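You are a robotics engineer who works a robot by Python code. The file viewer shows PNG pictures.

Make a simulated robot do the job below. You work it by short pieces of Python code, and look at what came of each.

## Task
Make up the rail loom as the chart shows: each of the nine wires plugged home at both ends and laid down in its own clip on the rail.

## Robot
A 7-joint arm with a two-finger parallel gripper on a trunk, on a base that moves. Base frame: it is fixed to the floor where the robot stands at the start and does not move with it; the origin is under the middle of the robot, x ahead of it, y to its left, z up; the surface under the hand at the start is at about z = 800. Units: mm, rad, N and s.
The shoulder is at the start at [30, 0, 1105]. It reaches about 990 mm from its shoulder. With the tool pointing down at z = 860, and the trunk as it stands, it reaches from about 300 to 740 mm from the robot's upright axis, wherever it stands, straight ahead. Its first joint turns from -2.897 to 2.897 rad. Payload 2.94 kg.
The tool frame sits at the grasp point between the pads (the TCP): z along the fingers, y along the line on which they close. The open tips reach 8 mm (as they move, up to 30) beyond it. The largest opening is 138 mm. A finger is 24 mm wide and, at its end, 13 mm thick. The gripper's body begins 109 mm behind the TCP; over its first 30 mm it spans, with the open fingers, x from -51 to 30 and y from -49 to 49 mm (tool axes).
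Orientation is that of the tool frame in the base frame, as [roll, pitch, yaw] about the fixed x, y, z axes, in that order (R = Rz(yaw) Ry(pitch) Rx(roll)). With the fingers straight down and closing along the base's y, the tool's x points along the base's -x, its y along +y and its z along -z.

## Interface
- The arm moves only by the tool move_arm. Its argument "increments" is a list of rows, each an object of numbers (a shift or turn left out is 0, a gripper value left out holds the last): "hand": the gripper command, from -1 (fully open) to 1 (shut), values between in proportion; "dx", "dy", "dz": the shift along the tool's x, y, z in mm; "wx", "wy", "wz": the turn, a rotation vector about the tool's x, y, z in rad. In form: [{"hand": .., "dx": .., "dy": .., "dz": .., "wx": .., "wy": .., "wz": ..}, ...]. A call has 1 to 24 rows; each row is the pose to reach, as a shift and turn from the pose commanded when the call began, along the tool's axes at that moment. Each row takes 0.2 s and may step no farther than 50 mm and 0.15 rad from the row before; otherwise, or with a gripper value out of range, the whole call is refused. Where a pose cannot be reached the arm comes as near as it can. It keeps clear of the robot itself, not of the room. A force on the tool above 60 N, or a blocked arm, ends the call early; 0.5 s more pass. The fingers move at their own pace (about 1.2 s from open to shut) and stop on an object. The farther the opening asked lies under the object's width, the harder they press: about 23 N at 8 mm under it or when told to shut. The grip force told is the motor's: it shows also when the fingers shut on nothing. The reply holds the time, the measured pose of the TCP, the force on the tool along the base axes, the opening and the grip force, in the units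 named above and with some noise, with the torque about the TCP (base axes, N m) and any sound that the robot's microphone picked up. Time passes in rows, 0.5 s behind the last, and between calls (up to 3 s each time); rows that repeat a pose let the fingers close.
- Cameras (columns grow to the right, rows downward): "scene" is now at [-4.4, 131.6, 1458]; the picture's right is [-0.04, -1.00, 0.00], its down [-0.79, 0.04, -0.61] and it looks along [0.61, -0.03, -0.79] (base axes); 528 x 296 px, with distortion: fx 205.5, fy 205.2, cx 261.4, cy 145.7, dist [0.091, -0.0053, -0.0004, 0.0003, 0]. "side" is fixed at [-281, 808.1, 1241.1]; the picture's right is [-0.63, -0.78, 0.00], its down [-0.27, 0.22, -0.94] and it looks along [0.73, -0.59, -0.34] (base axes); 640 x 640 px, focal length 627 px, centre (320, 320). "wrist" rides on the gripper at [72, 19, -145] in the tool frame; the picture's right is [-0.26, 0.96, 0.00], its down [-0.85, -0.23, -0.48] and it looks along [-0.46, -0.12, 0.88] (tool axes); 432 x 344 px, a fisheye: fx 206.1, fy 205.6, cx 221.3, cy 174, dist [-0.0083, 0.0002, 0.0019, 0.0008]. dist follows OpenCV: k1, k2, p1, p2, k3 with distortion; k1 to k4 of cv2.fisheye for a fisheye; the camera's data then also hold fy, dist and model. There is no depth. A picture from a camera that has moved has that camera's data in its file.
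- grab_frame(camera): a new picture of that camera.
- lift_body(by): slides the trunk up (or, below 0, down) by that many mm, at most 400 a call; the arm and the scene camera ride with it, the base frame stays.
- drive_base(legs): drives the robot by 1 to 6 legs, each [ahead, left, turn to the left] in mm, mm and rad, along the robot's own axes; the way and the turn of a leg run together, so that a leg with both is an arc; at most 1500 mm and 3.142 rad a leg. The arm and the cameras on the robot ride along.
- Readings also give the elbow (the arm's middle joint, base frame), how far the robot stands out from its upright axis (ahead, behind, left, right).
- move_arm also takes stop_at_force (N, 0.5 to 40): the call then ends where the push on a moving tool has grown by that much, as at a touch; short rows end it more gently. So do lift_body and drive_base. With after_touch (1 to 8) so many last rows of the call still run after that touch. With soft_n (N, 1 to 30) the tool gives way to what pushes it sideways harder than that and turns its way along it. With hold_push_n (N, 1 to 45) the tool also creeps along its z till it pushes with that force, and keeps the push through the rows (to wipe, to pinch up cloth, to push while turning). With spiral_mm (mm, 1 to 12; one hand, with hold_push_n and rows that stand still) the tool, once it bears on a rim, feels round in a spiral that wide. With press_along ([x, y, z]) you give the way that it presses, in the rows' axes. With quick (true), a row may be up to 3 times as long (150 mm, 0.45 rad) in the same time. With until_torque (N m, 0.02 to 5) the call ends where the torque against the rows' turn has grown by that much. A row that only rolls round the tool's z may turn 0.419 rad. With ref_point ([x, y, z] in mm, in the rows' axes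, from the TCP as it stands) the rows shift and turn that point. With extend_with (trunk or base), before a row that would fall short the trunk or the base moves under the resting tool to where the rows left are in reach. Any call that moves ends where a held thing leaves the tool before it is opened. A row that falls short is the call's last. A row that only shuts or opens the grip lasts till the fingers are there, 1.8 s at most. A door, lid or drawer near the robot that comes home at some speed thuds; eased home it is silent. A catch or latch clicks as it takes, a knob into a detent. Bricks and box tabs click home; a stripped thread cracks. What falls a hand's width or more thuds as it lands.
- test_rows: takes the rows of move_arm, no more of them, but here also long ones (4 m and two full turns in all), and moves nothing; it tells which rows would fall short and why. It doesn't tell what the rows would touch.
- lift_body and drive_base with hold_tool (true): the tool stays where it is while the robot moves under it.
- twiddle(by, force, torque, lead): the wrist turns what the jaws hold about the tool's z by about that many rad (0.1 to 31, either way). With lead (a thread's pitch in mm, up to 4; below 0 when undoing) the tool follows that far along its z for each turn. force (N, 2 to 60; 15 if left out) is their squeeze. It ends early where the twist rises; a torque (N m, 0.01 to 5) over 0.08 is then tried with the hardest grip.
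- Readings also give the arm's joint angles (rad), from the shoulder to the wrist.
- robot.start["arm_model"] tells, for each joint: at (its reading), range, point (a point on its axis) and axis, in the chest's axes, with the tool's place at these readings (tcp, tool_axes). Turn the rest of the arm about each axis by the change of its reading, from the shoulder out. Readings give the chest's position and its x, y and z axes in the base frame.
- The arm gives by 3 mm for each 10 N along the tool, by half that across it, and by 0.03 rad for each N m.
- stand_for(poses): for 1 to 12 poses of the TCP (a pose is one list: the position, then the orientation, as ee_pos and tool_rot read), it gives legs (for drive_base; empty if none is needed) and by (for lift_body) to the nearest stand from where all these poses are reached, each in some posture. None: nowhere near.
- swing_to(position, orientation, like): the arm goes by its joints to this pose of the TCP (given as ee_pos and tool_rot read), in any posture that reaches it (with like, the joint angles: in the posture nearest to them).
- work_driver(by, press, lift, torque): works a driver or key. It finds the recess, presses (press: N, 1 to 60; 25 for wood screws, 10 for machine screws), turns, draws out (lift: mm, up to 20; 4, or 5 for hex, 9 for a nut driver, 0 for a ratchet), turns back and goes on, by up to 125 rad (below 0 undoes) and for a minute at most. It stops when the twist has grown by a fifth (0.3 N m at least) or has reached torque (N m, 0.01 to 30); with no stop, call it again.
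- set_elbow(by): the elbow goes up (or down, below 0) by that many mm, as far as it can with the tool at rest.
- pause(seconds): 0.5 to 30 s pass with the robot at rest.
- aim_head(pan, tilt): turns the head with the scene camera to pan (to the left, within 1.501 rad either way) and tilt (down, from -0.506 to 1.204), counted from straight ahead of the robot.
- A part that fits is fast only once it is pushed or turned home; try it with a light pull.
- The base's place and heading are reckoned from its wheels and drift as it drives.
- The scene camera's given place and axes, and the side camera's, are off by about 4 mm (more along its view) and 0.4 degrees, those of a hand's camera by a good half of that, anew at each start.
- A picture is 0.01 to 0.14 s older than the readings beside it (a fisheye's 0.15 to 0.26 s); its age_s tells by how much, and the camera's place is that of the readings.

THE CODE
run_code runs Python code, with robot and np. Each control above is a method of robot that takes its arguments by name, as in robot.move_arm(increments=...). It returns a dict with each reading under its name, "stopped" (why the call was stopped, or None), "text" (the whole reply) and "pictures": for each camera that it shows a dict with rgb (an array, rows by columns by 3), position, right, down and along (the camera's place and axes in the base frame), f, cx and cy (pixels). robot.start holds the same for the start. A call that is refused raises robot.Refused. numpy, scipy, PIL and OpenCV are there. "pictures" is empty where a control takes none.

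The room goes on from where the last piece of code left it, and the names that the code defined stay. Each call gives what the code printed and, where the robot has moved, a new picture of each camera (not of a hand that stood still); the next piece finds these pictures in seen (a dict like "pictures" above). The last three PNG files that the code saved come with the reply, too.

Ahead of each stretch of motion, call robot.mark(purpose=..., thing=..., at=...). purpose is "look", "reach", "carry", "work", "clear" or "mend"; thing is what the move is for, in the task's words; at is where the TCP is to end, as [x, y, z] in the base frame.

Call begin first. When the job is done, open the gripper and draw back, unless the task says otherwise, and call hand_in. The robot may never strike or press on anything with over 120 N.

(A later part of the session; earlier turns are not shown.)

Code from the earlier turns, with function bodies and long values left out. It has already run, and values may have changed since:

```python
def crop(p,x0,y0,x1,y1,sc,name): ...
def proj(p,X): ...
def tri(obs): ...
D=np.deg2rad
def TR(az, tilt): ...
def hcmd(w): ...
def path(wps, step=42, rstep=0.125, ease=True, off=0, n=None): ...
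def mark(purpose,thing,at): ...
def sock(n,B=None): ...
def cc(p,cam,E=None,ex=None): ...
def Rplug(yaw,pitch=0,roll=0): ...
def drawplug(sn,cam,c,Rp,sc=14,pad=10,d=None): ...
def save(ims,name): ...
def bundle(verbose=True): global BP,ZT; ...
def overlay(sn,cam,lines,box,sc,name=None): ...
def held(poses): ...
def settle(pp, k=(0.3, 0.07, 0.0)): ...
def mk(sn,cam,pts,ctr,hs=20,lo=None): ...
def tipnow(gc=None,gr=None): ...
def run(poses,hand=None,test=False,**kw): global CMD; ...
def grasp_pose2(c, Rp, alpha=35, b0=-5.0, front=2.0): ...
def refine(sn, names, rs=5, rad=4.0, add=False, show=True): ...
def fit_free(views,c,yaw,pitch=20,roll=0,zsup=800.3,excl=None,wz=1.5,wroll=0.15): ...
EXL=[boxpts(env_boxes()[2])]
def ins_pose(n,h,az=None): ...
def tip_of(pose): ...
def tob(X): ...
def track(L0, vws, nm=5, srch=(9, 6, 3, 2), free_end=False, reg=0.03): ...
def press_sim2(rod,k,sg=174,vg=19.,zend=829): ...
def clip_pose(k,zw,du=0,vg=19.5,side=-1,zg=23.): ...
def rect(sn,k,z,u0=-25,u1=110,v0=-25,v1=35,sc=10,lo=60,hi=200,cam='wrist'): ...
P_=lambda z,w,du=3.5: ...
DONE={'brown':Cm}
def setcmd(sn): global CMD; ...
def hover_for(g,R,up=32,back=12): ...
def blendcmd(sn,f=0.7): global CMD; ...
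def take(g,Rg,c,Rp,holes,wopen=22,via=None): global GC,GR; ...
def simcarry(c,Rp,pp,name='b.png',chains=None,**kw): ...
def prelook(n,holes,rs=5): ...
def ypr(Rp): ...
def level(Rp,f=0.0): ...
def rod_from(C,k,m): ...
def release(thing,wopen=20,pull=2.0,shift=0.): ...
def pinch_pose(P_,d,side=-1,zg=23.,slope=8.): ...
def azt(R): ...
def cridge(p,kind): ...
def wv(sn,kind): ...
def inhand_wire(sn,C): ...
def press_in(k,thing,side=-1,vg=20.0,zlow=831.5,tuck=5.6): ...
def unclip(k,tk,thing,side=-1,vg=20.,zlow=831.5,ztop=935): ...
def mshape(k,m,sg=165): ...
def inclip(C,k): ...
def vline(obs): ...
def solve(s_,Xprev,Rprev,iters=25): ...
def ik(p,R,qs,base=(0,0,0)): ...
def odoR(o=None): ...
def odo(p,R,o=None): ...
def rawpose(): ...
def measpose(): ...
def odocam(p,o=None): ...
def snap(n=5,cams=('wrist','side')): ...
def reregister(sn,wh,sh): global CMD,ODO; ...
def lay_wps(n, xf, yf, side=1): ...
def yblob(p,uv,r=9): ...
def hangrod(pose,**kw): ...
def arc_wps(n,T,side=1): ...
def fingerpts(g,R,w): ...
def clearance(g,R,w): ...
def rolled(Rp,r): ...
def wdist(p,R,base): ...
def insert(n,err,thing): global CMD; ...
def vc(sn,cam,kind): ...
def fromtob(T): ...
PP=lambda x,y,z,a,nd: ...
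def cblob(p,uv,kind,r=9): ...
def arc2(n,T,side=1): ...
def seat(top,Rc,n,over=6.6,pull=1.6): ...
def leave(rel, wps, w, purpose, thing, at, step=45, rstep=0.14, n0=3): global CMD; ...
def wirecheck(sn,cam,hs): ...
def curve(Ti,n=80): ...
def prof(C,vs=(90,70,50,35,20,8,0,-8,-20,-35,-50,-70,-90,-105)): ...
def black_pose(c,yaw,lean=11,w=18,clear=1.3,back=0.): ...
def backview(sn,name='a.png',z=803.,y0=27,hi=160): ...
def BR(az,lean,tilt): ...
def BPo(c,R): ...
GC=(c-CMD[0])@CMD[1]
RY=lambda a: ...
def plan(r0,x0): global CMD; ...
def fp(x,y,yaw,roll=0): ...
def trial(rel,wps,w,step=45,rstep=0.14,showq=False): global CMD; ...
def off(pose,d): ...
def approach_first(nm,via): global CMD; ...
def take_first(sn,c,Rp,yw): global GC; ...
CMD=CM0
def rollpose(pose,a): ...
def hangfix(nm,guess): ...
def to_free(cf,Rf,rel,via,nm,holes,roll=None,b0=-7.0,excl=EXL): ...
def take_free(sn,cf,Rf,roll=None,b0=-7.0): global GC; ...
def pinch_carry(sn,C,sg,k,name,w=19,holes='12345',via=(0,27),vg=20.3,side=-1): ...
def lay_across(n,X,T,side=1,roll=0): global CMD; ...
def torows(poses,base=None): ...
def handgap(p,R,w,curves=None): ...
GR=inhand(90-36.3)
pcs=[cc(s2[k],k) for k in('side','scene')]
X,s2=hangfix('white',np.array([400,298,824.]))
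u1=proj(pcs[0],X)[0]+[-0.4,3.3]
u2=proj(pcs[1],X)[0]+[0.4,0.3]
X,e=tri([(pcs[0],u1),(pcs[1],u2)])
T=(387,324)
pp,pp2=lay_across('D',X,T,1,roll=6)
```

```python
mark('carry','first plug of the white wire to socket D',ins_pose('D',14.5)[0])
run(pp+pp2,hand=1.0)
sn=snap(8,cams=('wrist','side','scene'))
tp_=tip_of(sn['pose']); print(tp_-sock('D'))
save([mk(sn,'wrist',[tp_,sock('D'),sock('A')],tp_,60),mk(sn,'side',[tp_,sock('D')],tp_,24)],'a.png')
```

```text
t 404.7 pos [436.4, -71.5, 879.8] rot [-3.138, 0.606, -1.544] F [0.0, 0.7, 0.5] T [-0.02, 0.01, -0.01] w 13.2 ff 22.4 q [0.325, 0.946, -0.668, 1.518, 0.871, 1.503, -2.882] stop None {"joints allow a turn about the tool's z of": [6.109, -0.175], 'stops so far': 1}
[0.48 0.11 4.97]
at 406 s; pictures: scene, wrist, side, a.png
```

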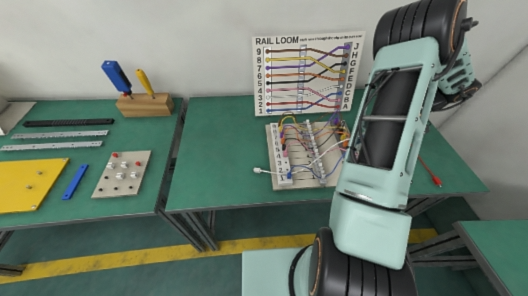

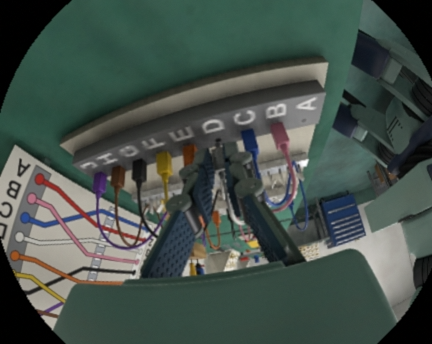

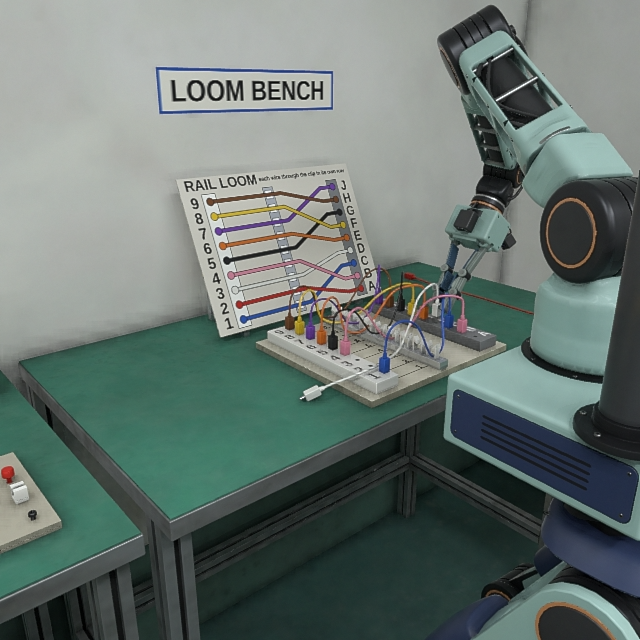

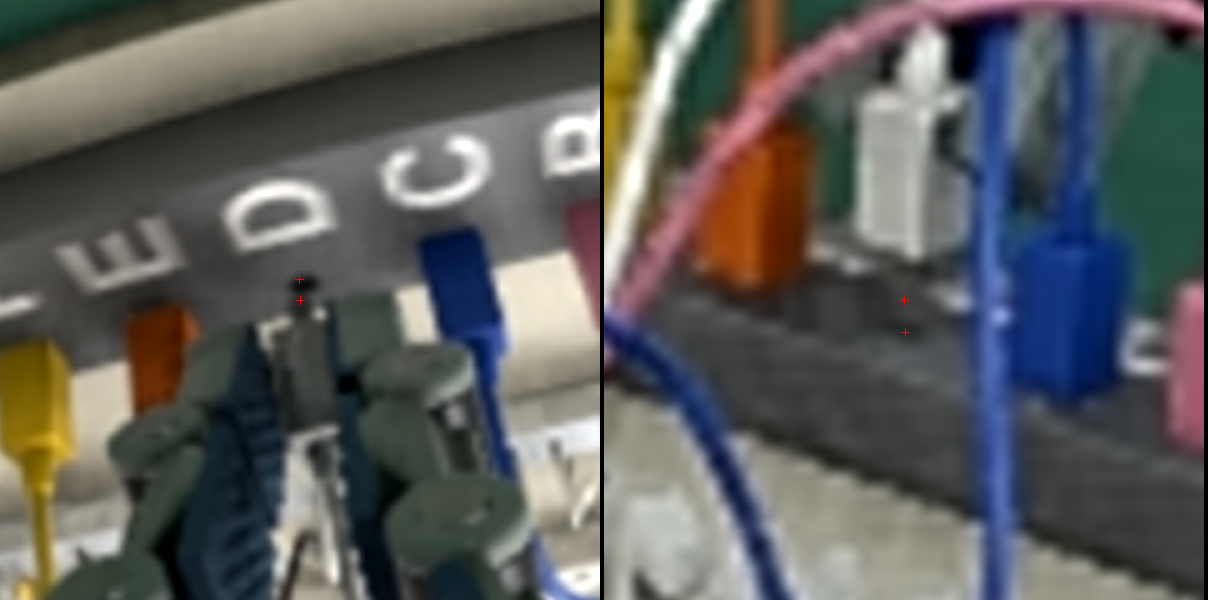

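```python
sn=snap(12,cams=('wrist','side','scene'))
tp_=tip_of(sn['pose']); print(tp_-sock('D'), tip_of(CMD)-sock('D'), tipnow()-sock('D'))
ch,Rh=held([sn['pose']])[0]
save([mk(sn,'wrist',[tp_,sock('D')],tp_,16),mk(sn,'wrist',[sock('A')],sock('A'),16),drawplug(sn,'side',ch,Rh,pad=12)],'a.png')
```

```text
[0.48 0.11 4.97] [0.  0.  4.5] [0.48 0.11 4.97]
at 406 s; pictures: a.png
```

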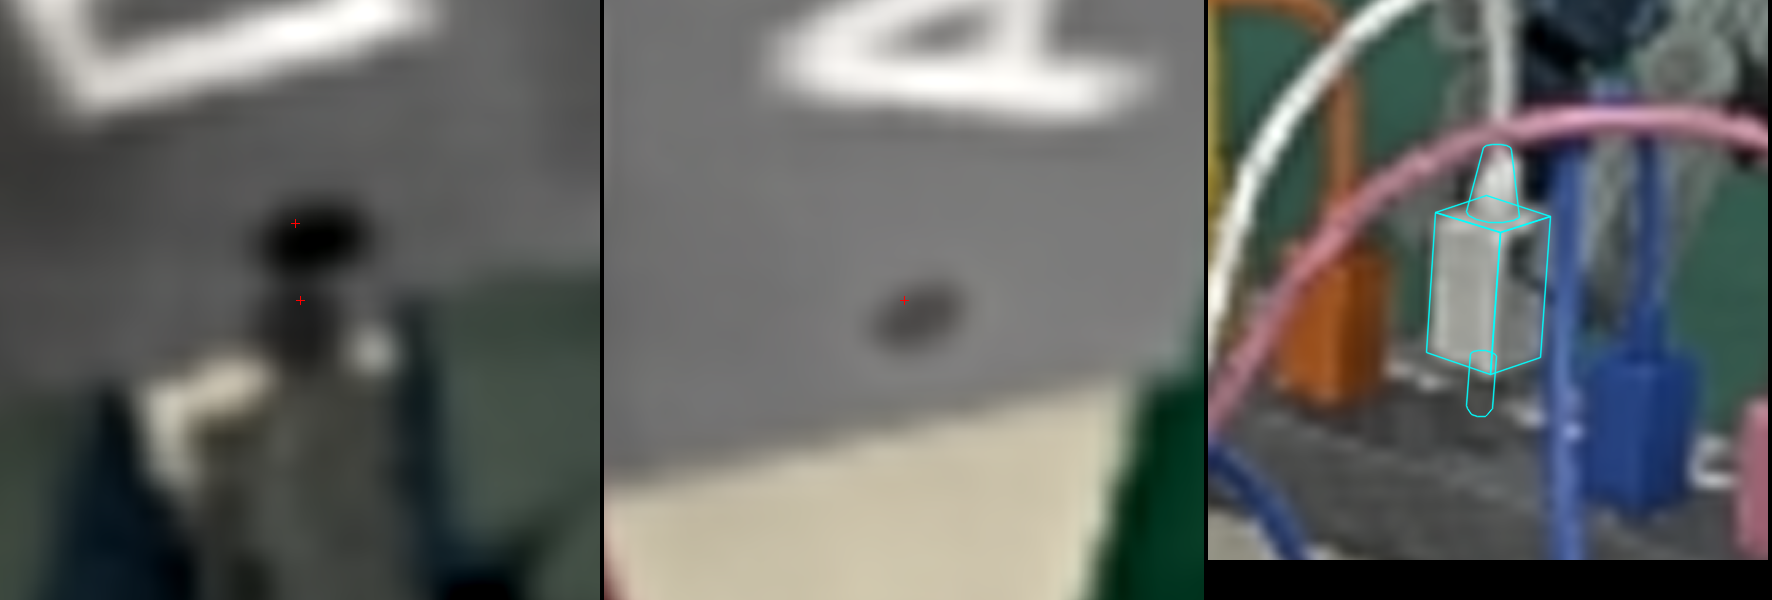

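```python
refine(sn,['A','D'],rs=3,rad=3)
tp_=tip_of(sn['pose']); err=tp_-sock('D'); print(err)
ch,Rh=held([sn['pose']])[0]
save([mk(sn,'wrist',[tp_,sock('D')],tp_,16),drawplug(sn,'wrist',ch,Rh,pad=12),drawplug(sn,'side',ch,Rh,pad=12)],'a.png')
```

```text
holes [('D', [1.0, 1.1])]
pose corr [ 0.68 -0.77 -0.93 -0.44 -0.26 -0.11]
[ 1.17 -0.68  4.03]
at 406 s; pictures: a.png
```

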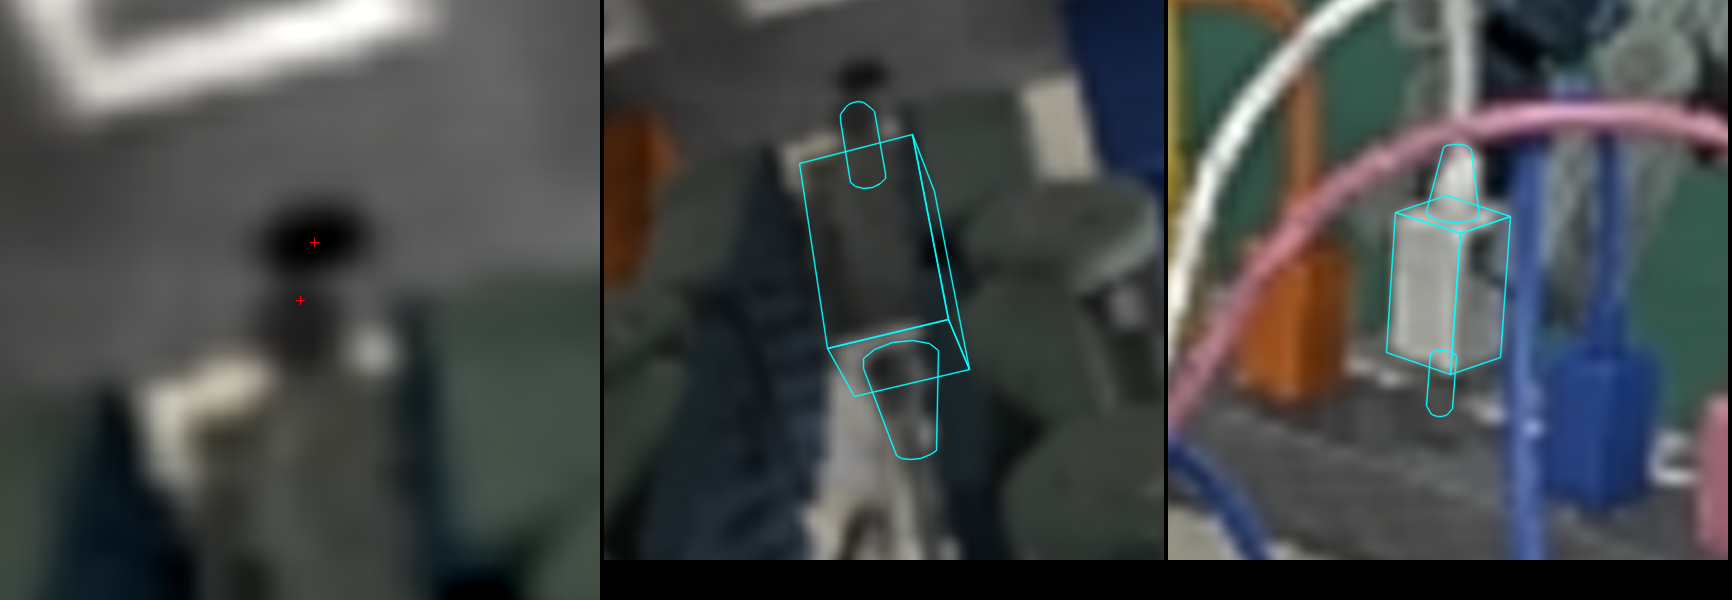

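```python
top,Rc,ok=insert('D',np.array([1.1,-0.5,4.3]),'first plug of the white wire into socket D'); print(ok)
if ok: print(seat(top,Rc,'D'))
```

```text
t 407.0 pos [433.0, -71.4, 873.1] rot [-3.137, 0.612, -1.544] F [-0.5, 1.0, 3.4] T [0.14, 0.02, 0.04] w 13.2 ff 23.0 q [0.332, 0.956, -0.66, 1.52, 0.874, 1.494, -2.89] stop None {"joints allow a turn about the tool's z of": [6.109, -0.175], 'stops so far': 1}
depth (read) 2.4
True
t 408.1 pos [435.1, -72.3, 865.7] rot [-3.14, 0.621, -1.54] F [-1.6, 1.5, 17.5] T [0.38, 0.06, 0.06] w 13.2 ff 22.8 q [0.344, 0.977, -0.646, 1.504, 0.878, 1.496, -2.892] stop None {"joints allow a turn about the tool's z of": [6.109, -0.175], 'heard': 'snap', 'stops so far': 1}
t 409.0 pos [435.3, -71.8, 866.1] rot [3.137, 0.606, -1.544] F [-2.3, 1.1, -5.7] T [-0.08, 0.08, 0.06] w 13.2 ff 22.5 q [0.321, 0.97, -0.672, 1.518, 0.883, 1.492, -2.894] stop None {'mean force': [-2.31, 1.58, -4.22], "joints allow a turn about the tool's z of": [6.109, -0.175], 'stops so far': 1}
zs -9.075000000000003
True
at 409 s; pictures: scene, wrist, side
```

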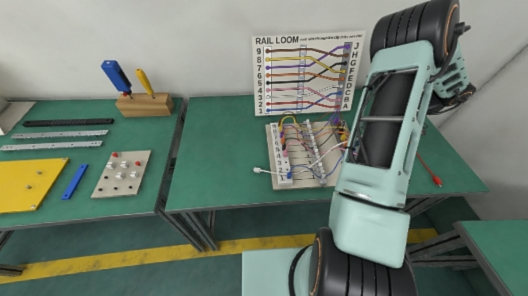

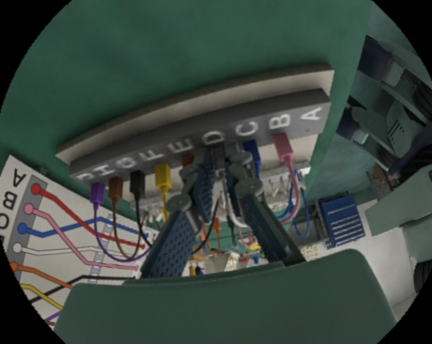

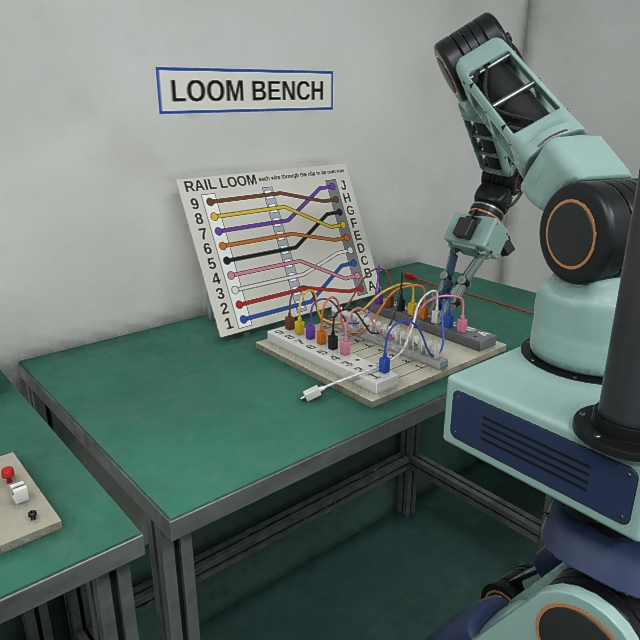

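```python
sn=snap(10,cams=('wrist','side','scene')); pcs=[cc(sn[k],k) for k in('side','scene')]
u1=cblob(sn['side'],(313,393),'white',12); u2=cblob(sn['scene'],(257,170),'white',5)
X,e=tri([(pcs[0],u1),(pcs[1],u2)]); print(X,e)
cf,Rf=fit_free([(sn,'side'),(sn,'scene')],X,80,15,0,excl=EXL,wroll=0.02)
save([drawplug(sn,'side',cf,Rf,pad=22),drawplug(sn,'scene',cf,Rf,pad=14)],'a.png')
crop(sn['side'],280,260,500,420,5,'b.png'); crop(sn['scene'],240,110,370,200,8,'c.png')
```

```text
[384.31 281.05 815.64] [-0.14 -0.07  0.22  0.3 ]
plug [387.43 280.06 811.37] yaw 65.3 pitch 21.8 roll -6.5 low 801.0 rms 5.2
at 409 s; pictures: a.png, b.png, c.png
```

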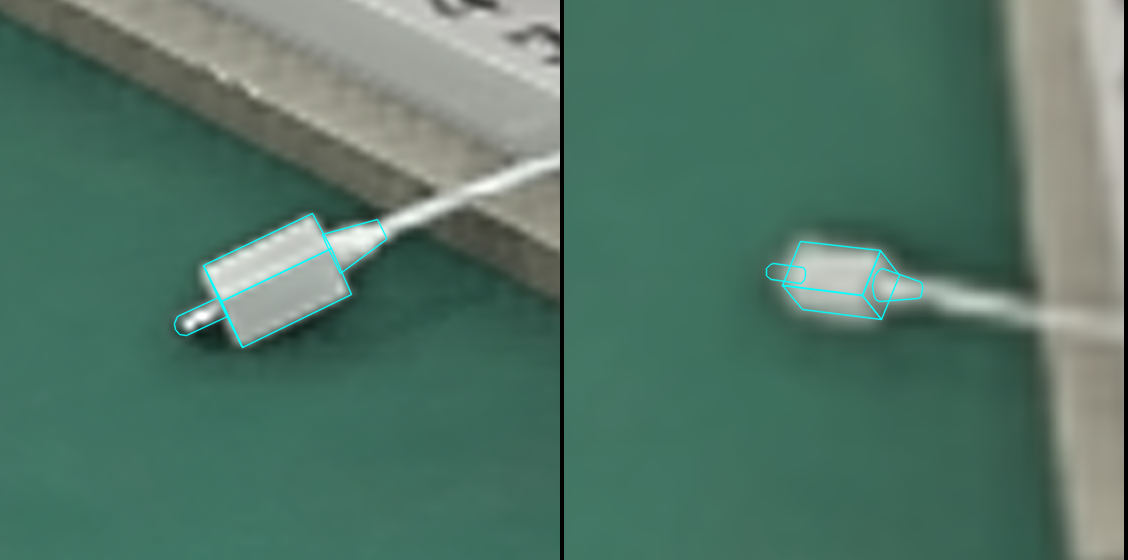

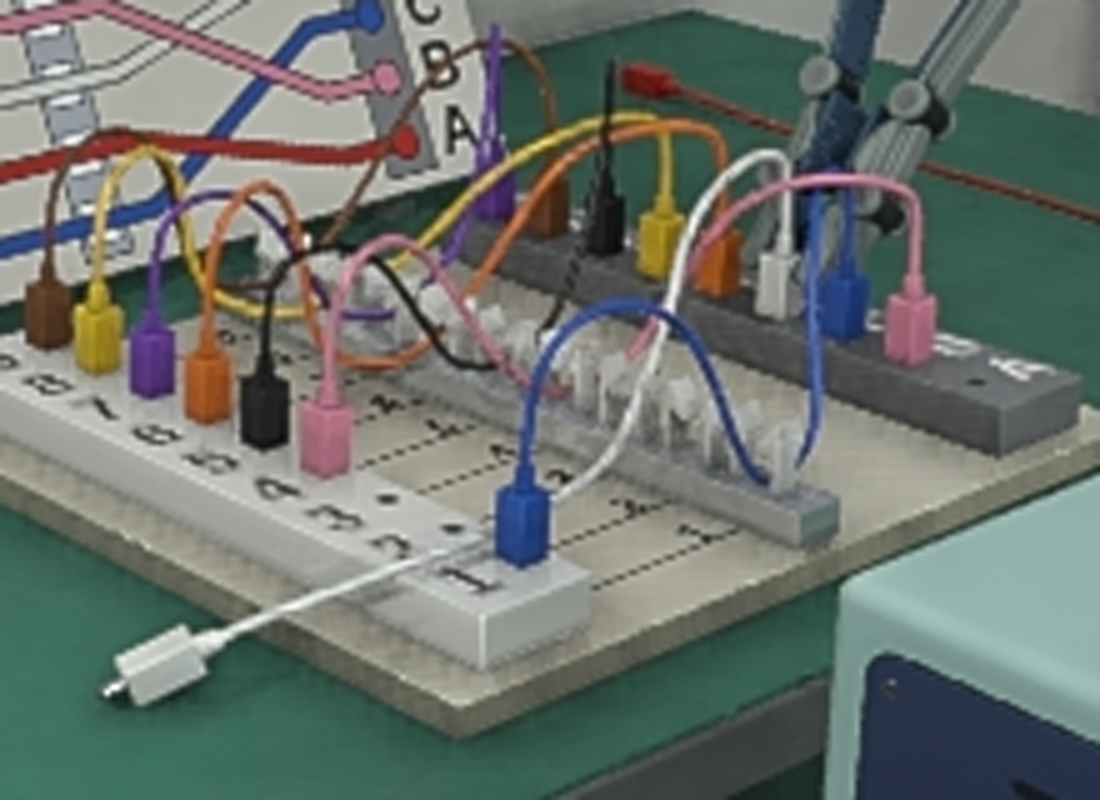

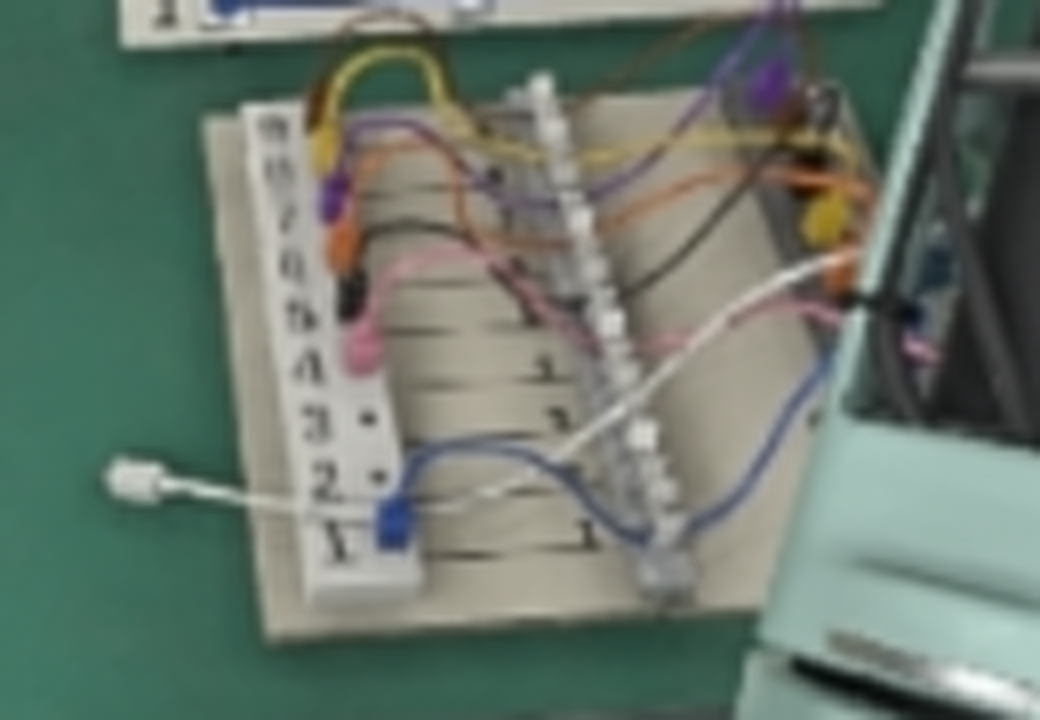

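```python
for al in (35,40,45,50):
  for dy in (0,8):
    Rp=Rplug(D(65.3+dy),D(21.8),D(-3))
    g,Rg=grasp_pose2(cf,Rp,alpha=al,b0=-7,front=2.4); hv=hover_for(g,Rg,30,12)
    hg=handgap(g,Rg,24); hg2=handgap(*hv,24)
    print(al,dy,g.round(0),round(hg['blue'],1),round(hg['pink'],1),round(hg2['blue'],1),round(fingerpts(g,Rg,24)[:,2].min(),1),round(wdist(g,Rg,(2,158))))
print(tob(DONE['blue'][:30:3]).round(0) if False else np.array([tob(x) for x in DONE['blue'][::4]]).round(0))
```

```text
35 0 [381. 269. 837.] 5.8 46.7 32.3 805.5 284
35 8 [383. 268. 837.] 4.8 31.9 31.3 805.5 305
40 0 [382. 270. 838.] 17.0 48.0 44.7 806.1 289
40 8 [383. 270. 838.] 16.0 33.2 43.7 806.1 307
45 0 [382. 271. 838.] 28.4 49.7 56.9 806.7 297
45 8 [383. 271. 838.] 27.4 36.7 55.9 806.7 312
50 0 [383. 273. 839.] 40.1 52.6 68.9 807.2 308
50 8 [384. 272. 839.] 39.0 42.8 67.8 807.2 319
[[  -0.  115.  855.]
 [   1.  112.  881.]
 [  -1.  101.  905.]
 [  -8.   77.  909.]
 [ -11.   55.  895.]
 [ -12.   41.  874.]
 [ -10.   28.  851.]
 [  -7.   10.  833.]
 [  -1.  -15.  828.]
 [   8.  -36.  841.]
 [  15.  -48.  863.]
 [  27.  -58.  884.]
 [  45.  -73.  895.]
 [  56.  -97.  894.]
 [  59. -113.  874.]]
at 409 s; pictures: none, as the robot has not moved
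```

```python
ALPHA=40
def to_free(cf,Rf,rel,via,nm,holes,roll=None,b0=-7.0,excl=EXL,dyaw=0):
    y_,p_,r0=ypr(Rf); r_=r0*0.4 if roll is None else roll
    g,Rg=grasp_pose2(cf,Rplug(D(y_+dyaw),D(p_),D(r_)),alpha=ALPHA,b0=b0,front=2.4); hv=hover_for(g,Rg,30,12); print(g,fingerpts(g,Rg,24)[:,2].min())
    if not leave(rel,via+[hv],24,'reach','free plug of the %s wire'%nm,g): return None
    sn=snap(8,cams=('wrist','side','scene'))
    if holes: refine(sn,list(holes),rs=4)
    cf2,Rf2=fit_free([(sn,'wrist'),(sn,'side')],cf,*ypr(Rf),excl=excl,wroll=0.03)
    save([drawplug(sn,'wrist',cf2,Rf2,pad=22),drawplug(sn,'side',cf2,Rf2,pad=22)],'a.png'); return sn,cf2,Rf2
def take_free(sn,cf,Rf,roll=None,b0=-7.0,dyaw=0):
    global GC
    print('read-cmd',sn['pose'][0]-CMD[0]); blendcmd(sn); c=cf+(CMD[0]-sn['pose'][0])*[1,1,0]
    y_,p_,r0=ypr(Rf); Rp=Rplug(D(y_+dyaw),D(p_),D(r0*0.4 if roll is None else roll))
    g,Rg=grasp_pose2(c,Rp,alpha=ALPHA,b0=b0,front=2.4)
    s=take(g,Rg,c,Rp,None,wopen=24); GC[1]=0.1
    ch,Rh=held([s['pose']])[0]
    save([drawplug(s,'wrist',ch,Rh,pad=14),drawplug(s,'side',ch,Rh,pad=20)],'b.png'); return s
b_=cf-Rf[:,0]*11.4
init=curve([(90,-115,856),(90,-113,885),(84,-92,912),(72,-60,900),(55,-15,865),(36,35,840),(20,85,835),(16,125,835),(20,170,832),tuple(tob(b_))])
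Cw=track(init,[vc(sn,'side','white'),vc(sn,'scene','white')],nm=5,srch=(8,6,4,3,2))
print(np.array([tob(x) for x in Cw[::4]]).round(0))
save([overlay(sn,'side',[Cw],(290,270,490,410),5),overlay(sn,'scene',[Cw],(245,110,360,190),8)],'a.png')
```

```text
length 408 top 906, med res 0.12
[[  90. -115.  856.]
 [  91. -112.  883.]
 [  86.  -94.  903.]
 [  80.  -69.  901.]
 [  77.  -48.  883.]
 [  72.  -30.  863.]
 [  63.  -11.  845.]
 [  52.   10.  831.]
 [  42.   35.  825.]
 [  35.   62.  826.]
 [  29.   89.  830.]
 [  23.  116.  833.]
 [  19.  143.  833.]
 [  22.  170.  832.]
 [  32.  195.  825.]]
at 409 s; pictures: a.png
```

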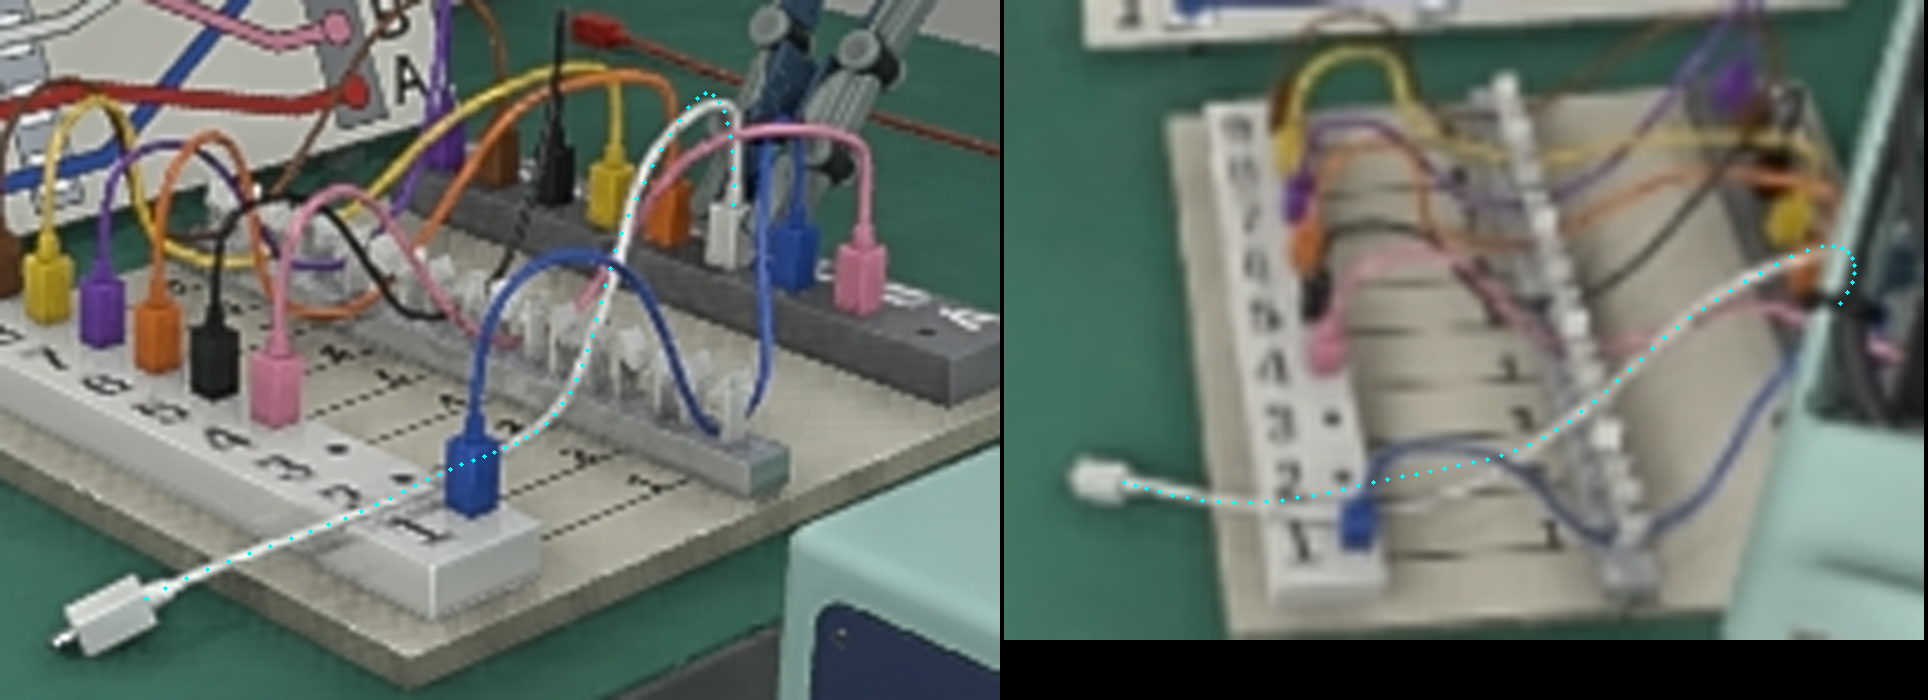

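```python
rel=release('first plug of the white wire',19,pull=1.6,shift=0.0)
via=[((422,-98,968),TR(-114,-19)),((436,50,998),TR(-190,0)),((408,215,950),TR(-262,18))]
y_,p_,r0=ypr(Rf); g,Rg=grasp_pose2(cf,Rplug(D(y_+5),D(p_),D(r0*.4)),alpha=ALPHA,b0=-7,front=2.4); hv=hover_for(g,Rg,30,12)
rows=trial(rel,via+[hv],24,showq=True)
cur=dict(DONE,white=Cw[8:])
for p,R,h in rows:
    hg=handgap(p,R,24 if h!=hcmd(19) else 19,cur); k=min(hg,key=hg.get); print(p.round(0),k,round(hg[k],0),round(wdist(p,R,(2,158))),end=' | ')
```

```text
[ 0.33  0.98 -0.67  1.51  0.89  1.5  -2.89] 0.0 | [ 0.37  0.93 -0.68  1.43  0.83  1.58 -2.85] 0.0 | [ 0.25  0.59 -0.7   1.74  0.72  1.24 -2.43] 0.0 | [ 0.07  0.41 -0.71  1.88  0.57  1.04 -1.72] 0.0 | [-0.2   0.29 -0.71  1.97  0.33  0.94 -0.8 ] 0.0 | [-0.37  0.3  -0.7   1.95  0.27  1.02 -0.06] 0.0 | [-0.45  0.32 -0.68  2.    0.42  1.05  0.46] 0.0 | [-0.52  0.32 -0.67  2.15  0.65  0.94  0.87] 0.0 | [-0.55  0.38 -0.65  2.46  1.36  0.7   0.6 ] 0.0 | [-0.55  0.39 -0.65  2.47  1.4   0.7   0.57] 0.0 | 
36 every row is in reach
[436. -74. 866.] blue 3.0 562 | [436. -74. 866.] blue 3.0 562 | [436. -78. 873.] blue 5.0 565 | [436. -85. 886.] blue 8.0 570 | [436. -95. 909.] orange 21.0 578 | [433. -96. 919.] orange 27.0 566 | [428. -97. 938.] pink 34.0 545 | [424. -98. 954.] pink 44.0 526 | [422. -98. 966.] pink 52.0 508 | [422. -97. 972.] pink 56.0 499 | [423. -90. 977.] pink 58.0 490 | [425. -80. 981.] white 57.0 481 | [426. -66. 985.] white 55.0 472 | [428. -50. 989.] white 56.0 463 | [430. -32. 992.] white 56.0 456 | [432. -12. 994.] white 57.0 451 | [434.   8. 996.] white 59.0 448 | [435.  27. 997.] white 64.0 447 | [436.  45. 998.] orange 70.0 448 | [436.  61. 998.] orange 76.0 451 | [435.  78. 996.] pink 73.0 453 | [433.  96. 993.] pink 64.0 452 | [431. 114.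 990.] pink 58.0 450 | [428. 132. 985.] pink 51.0 445 | [424. 151. 979.] pink 43.0 439 | [420. 168. 973.] pink 39.0 432 | [416. 185. 965.] pink 40.0 422 | [412. 203. 957.] pink 46.0 411 | [407. 218. 948.] pink 54.0 398 | [401. 232. 934.] pink 58.0 372 | [393. 245. 913.] white 51.0 343 | [385. 258. 890.] white 33.0 313 | [382. 263. 881.] white 26.0 302 | [381. 265. 878.] white 24.0 298 | [381. 265. 878.] white 24.0 298 | [381. 265. 878.] white 24.0 298 |
at 409 s; pictures: scene, wrist, side
```

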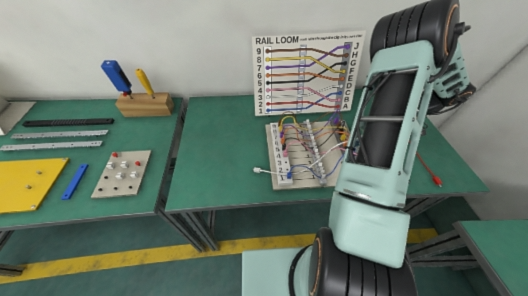

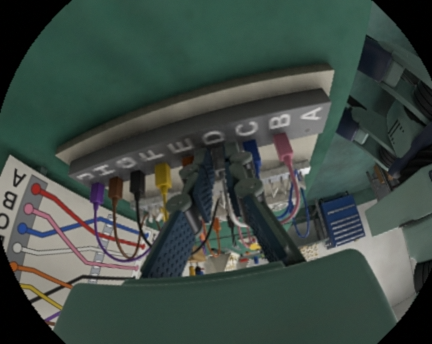

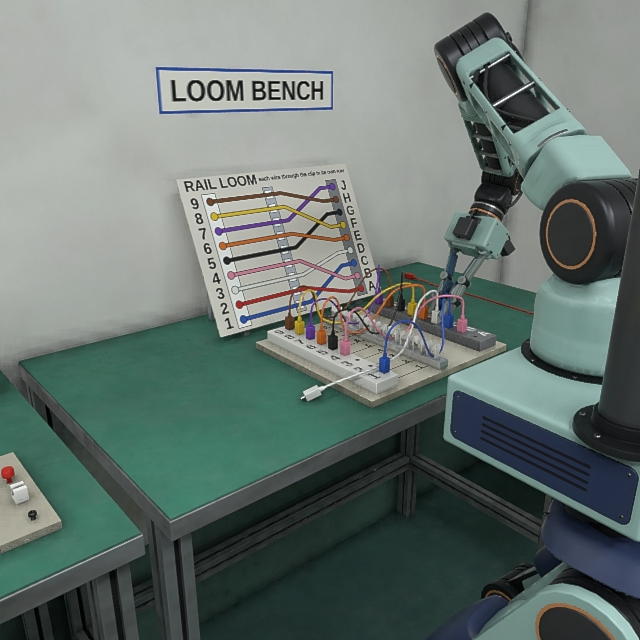

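```python
rel=release('first plug of the white wire',19,pull=1.6,shift=0.0)
res_=to_free(cf,Rf,rel,via,'white','',dyaw=5)
```

```text
[382.76 269.75 837.65] 806.2806268403675
36 every row is in reach
t 411.2 pos [423.5, -96.2, 955.2] rot [3.127, 0.424, -1.844] F [0.6, 0.9, 0.1] T [0.01, 0.05, 0.0] w 23.9 ff 0.1 q [0.194, 0.717, -0.841, 1.676, 0.834, 1.398, -2.621] stop None {"joints allow a turn about the tool's z of": [5.76, -0.524], 'stops so far': 1}
t 414.4 pos [431.2, 97.5, 992.7] rot [3.102, -0.082, 2.617] F [-0.2, 0.6, 0.0] T [0.02, -0.04, -0.01] w 23.9 ff 0.1 q [-0.873, 0.838, -1.525, 1.962, 0.887, 1.372, -0.44] stop None {"joints allow a turn about the tool's z of": [3.665, -3.142], 'stops so far': 1}
t 417.2 pos [379.5, 266.2, 878.8] rot [3.097, -0.493, 1.273] F [-0.3, 0.1, -0.3] T [0.04, 0.01, -0.04] w 23.9 ff 0.0 q [-1.114, 0.99, -1.375, 2.471, 1.646, 1.4, 0.534] stop None {'mean force': [0.26, -0.08, -0.37], "joints allow a turn about the tool's z of": [2.443, -3.491], 'stops so far': 1}
plug [386.8  281.86 811.76] yaw 64.6 pitch 22.0 roll -1.4 low 801.9 rms 5.4
at 417 s; pictures: scene, wrist, side, a.png
```

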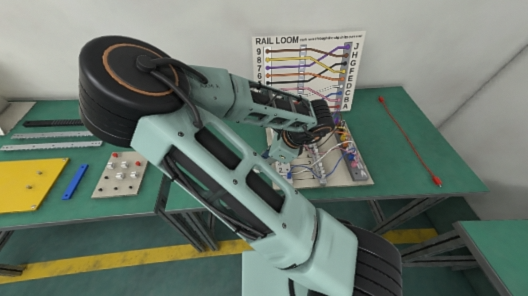

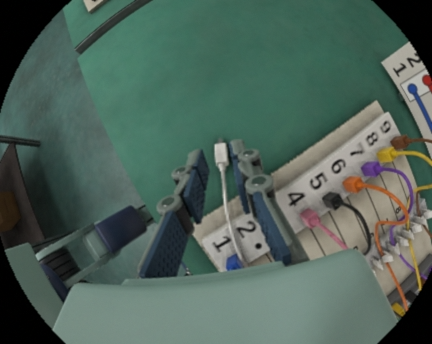

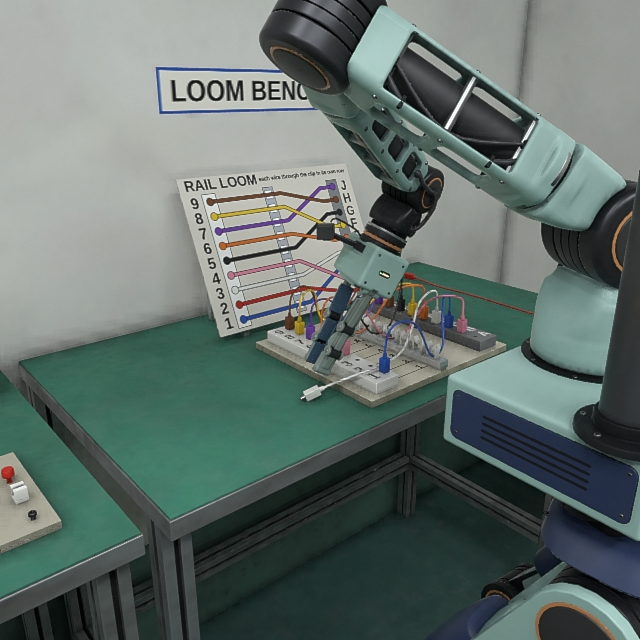

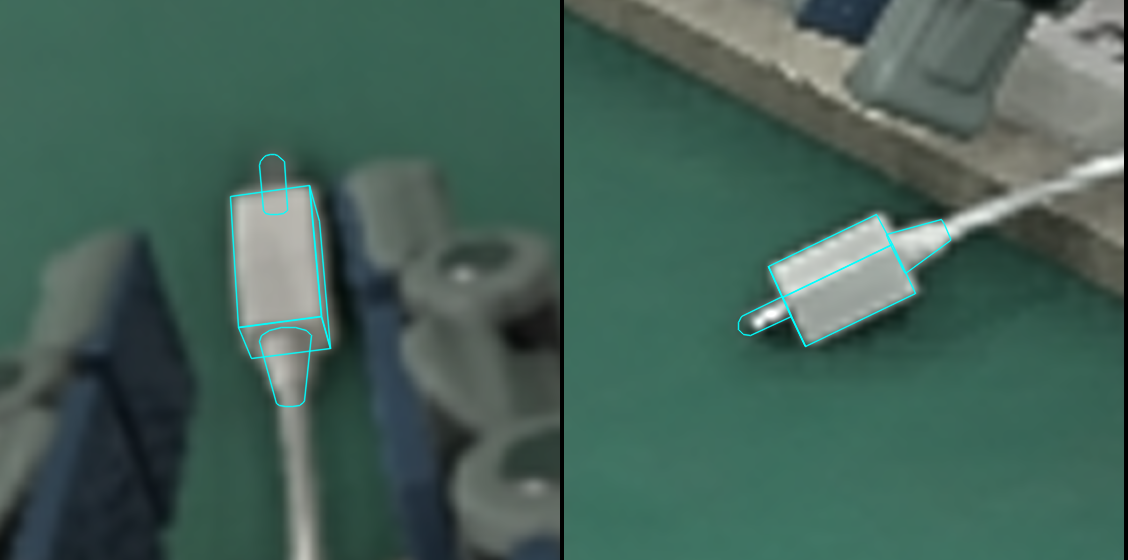

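```python
sn,cf2,Rf2=res_
print(sn['pose'][0]-CMD[0])
refine(sn,['2'],rs=4)
cf3,Rf3=fit_free([(sn,'wrist'),(sn,'side')],cf2,*ypr(Rf2),excl=EXL,wroll=0.03)
cf4,Rf4=fit_free([(sn,'wrist')],cf2,*ypr(Rf2),excl=EXL,wroll=0.03,wz=6)
save([drawplug(sn,'wrist',cf3,Rf3,pad=12),drawplug(sn,'side',cf3,Rf3,pad=18),drawplug(sn,'side',cf4,Rf4,pad=18)],'a.png')
```

```text
[-0.07 -0.56  0.58]
holes [('2', [-1.1, -0.6])]
pose corr [ 0.59 -0.98  0.3  -0.56 -0.19  0.47]
plug [387.39 280.94 811.4 ] yaw 64.5 pitch 21.9 roll -1.7 low 801.5 rms 5.2
plug [387.2  281.34 810.58] yaw 65.0 pitch 20.4 roll 7.5 low 800.3 rms 4.9
at 417 s; pictures: a.png
```

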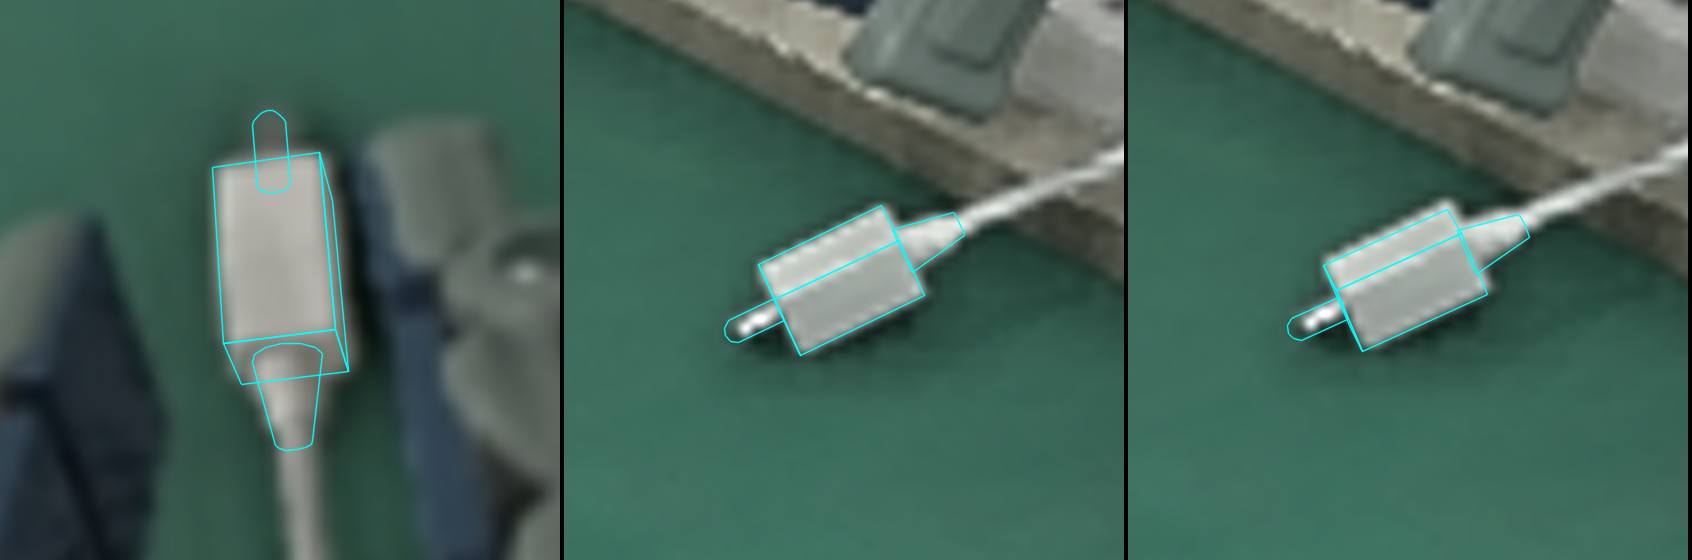

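```python
cf5=np.array([387.3,281.1,810.9]); Rf5=Rplug(D(64.7),D(21.5),D(0))
sn=take_free(sn,cf5,Rf5,roll=0,dyaw=4)
```

```text
read-cmd [ 0.52 -1.54  0.88]
t 419.2 pos [382.4, 272.7, 835.0] rot [-3.138, -0.49, 1.199] F [-0.4, 0.0, 0.2] T [-0.01, 0.02, -0.01] w 13.3 ff 23.0 q [-1.058, 1.063, -1.23, 2.452, 1.77, 1.382, 0.55] stop None {"joints allow a turn about the tool's z of": [2.443, -3.665], 'stops so far': 1}
pose-cmd [ 0.35 -0.48 -2.15]
GC [-1.49 -0.3  27.3 ] alpha 40.208306706087654
at 419 s; pictures: scene, wrist, side, a.png, b.png
```

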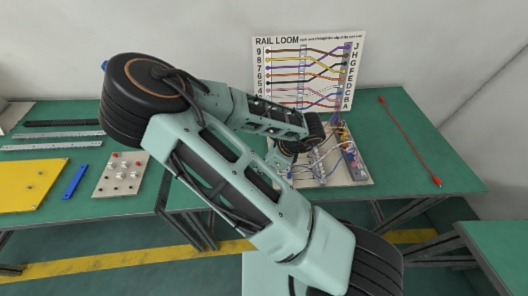

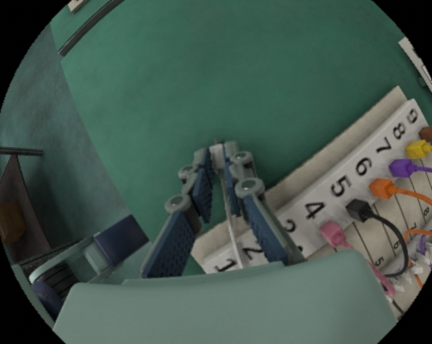

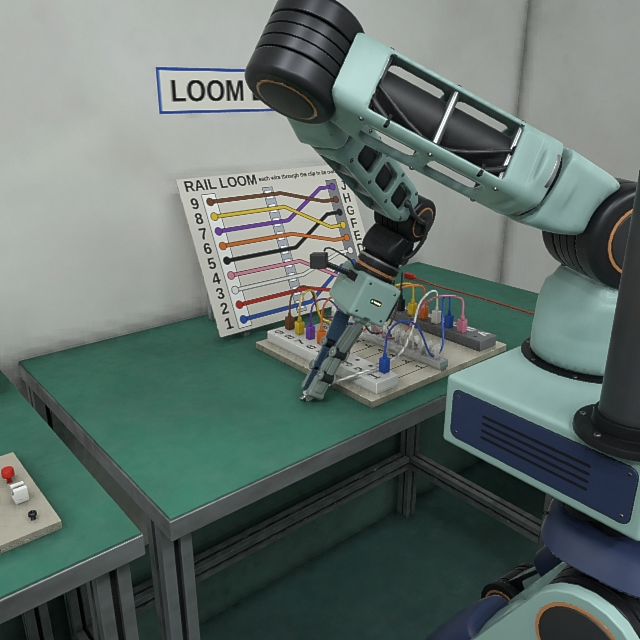

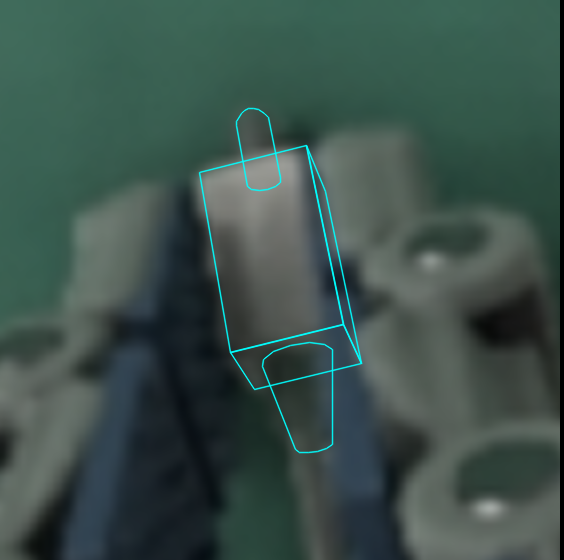

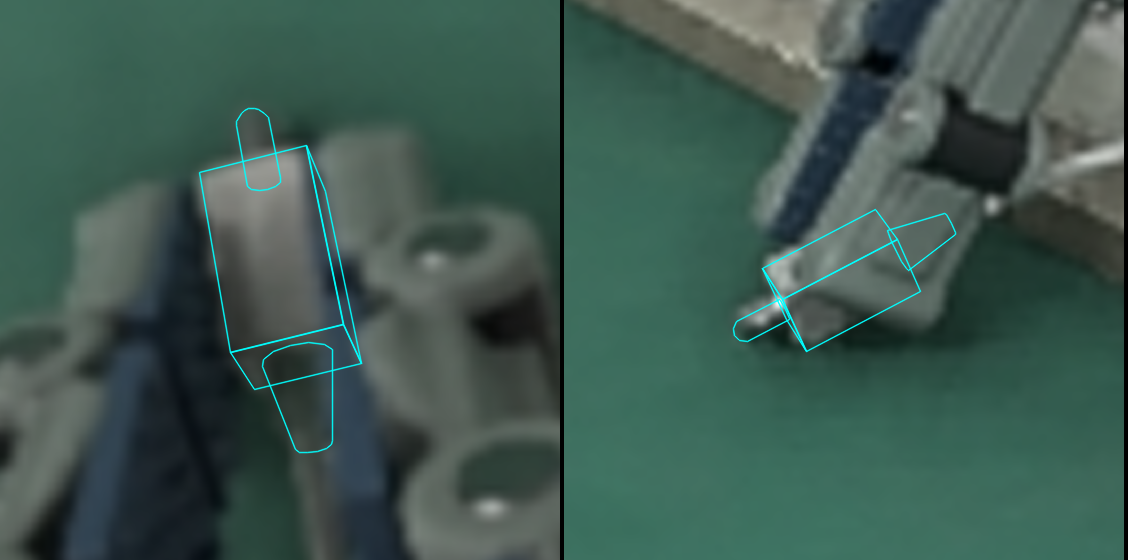

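```python
for sx in (-12,12): print(GR.T@(np.array([sx,0,ZT])-GC))
print(ZT)
c_,R_=held([CMD])[0]; print(c_,ypr(R_), sock('3'))
p,R=ins_pose('3',0); print({k:round(v,1) for k,v in handgap(p,R,13).items()},wdist(p,R,(2,158)))
w=[PP(388,277,850,70,26),PP(392,250,915,78,50),PP(398,205,935,87,78),ins_pose('3',50),ins_pose('3',14.5)]
pp=settle(path(w,step=32,rstep=0.12))
print(len(pp),run(pp,hand=1.0,test=True))
for p,R in pp:
    hg=handgap(p,R,13); k=min(hg,key=hg.get); print(held([(p,R)])[0][0].round(0),k,round(hg[k],0),round(wdist(p,R,(2,158))),end=' | ')
```

```text
[-6.18  0.1  -8.53]
[9.31 0.1  9.79]
28.088873807754133
[387.52 281.41 810.9 ] [68.77 21.5   0.1 ] [401.22 176.49 832.44]
{'brown': np.float64(140.8), 'purple': np.float64(87.8), 'yellow': np.float64(122.5), 'orange': np.float64(61.2), 'black': np.float64(30.7), 'blue': np.float64(31.8), 'pink': np.float64(4.7)} 423.4555474386144
16 every row is in reach
[388. 280. 826.] blue 29.0 309 | [388. 276. 854.] blue 59.0 318 | [389. 270. 875.] pink 71.0 336 | [390. 263. 894.] pink 75.0 356 | [391. 256. 909.] pink 76.0 375 | [392. 248. 917.] pink 72.0 391 | [394. 239. 922.] pink 67.0 403 | [395. 230. 928.] pink 63.0 413 | [396. 219. 932.] pink 58.0 421 | [398. 208. 935.] pink 53.0 427 | [399. 193. 927.] pink 39.0 426 | [401. 178. 902.] pink 16.0 422 | [401. 176. 873.] pink 11.0 422 | [401. 176. 863.] pink 8.0 422 | [401. 176. 859.] pink 8.0 422 | [401. 176. 858.] pink 7.0 423 |
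at 419 s; pictures: scene, wrist, side
```

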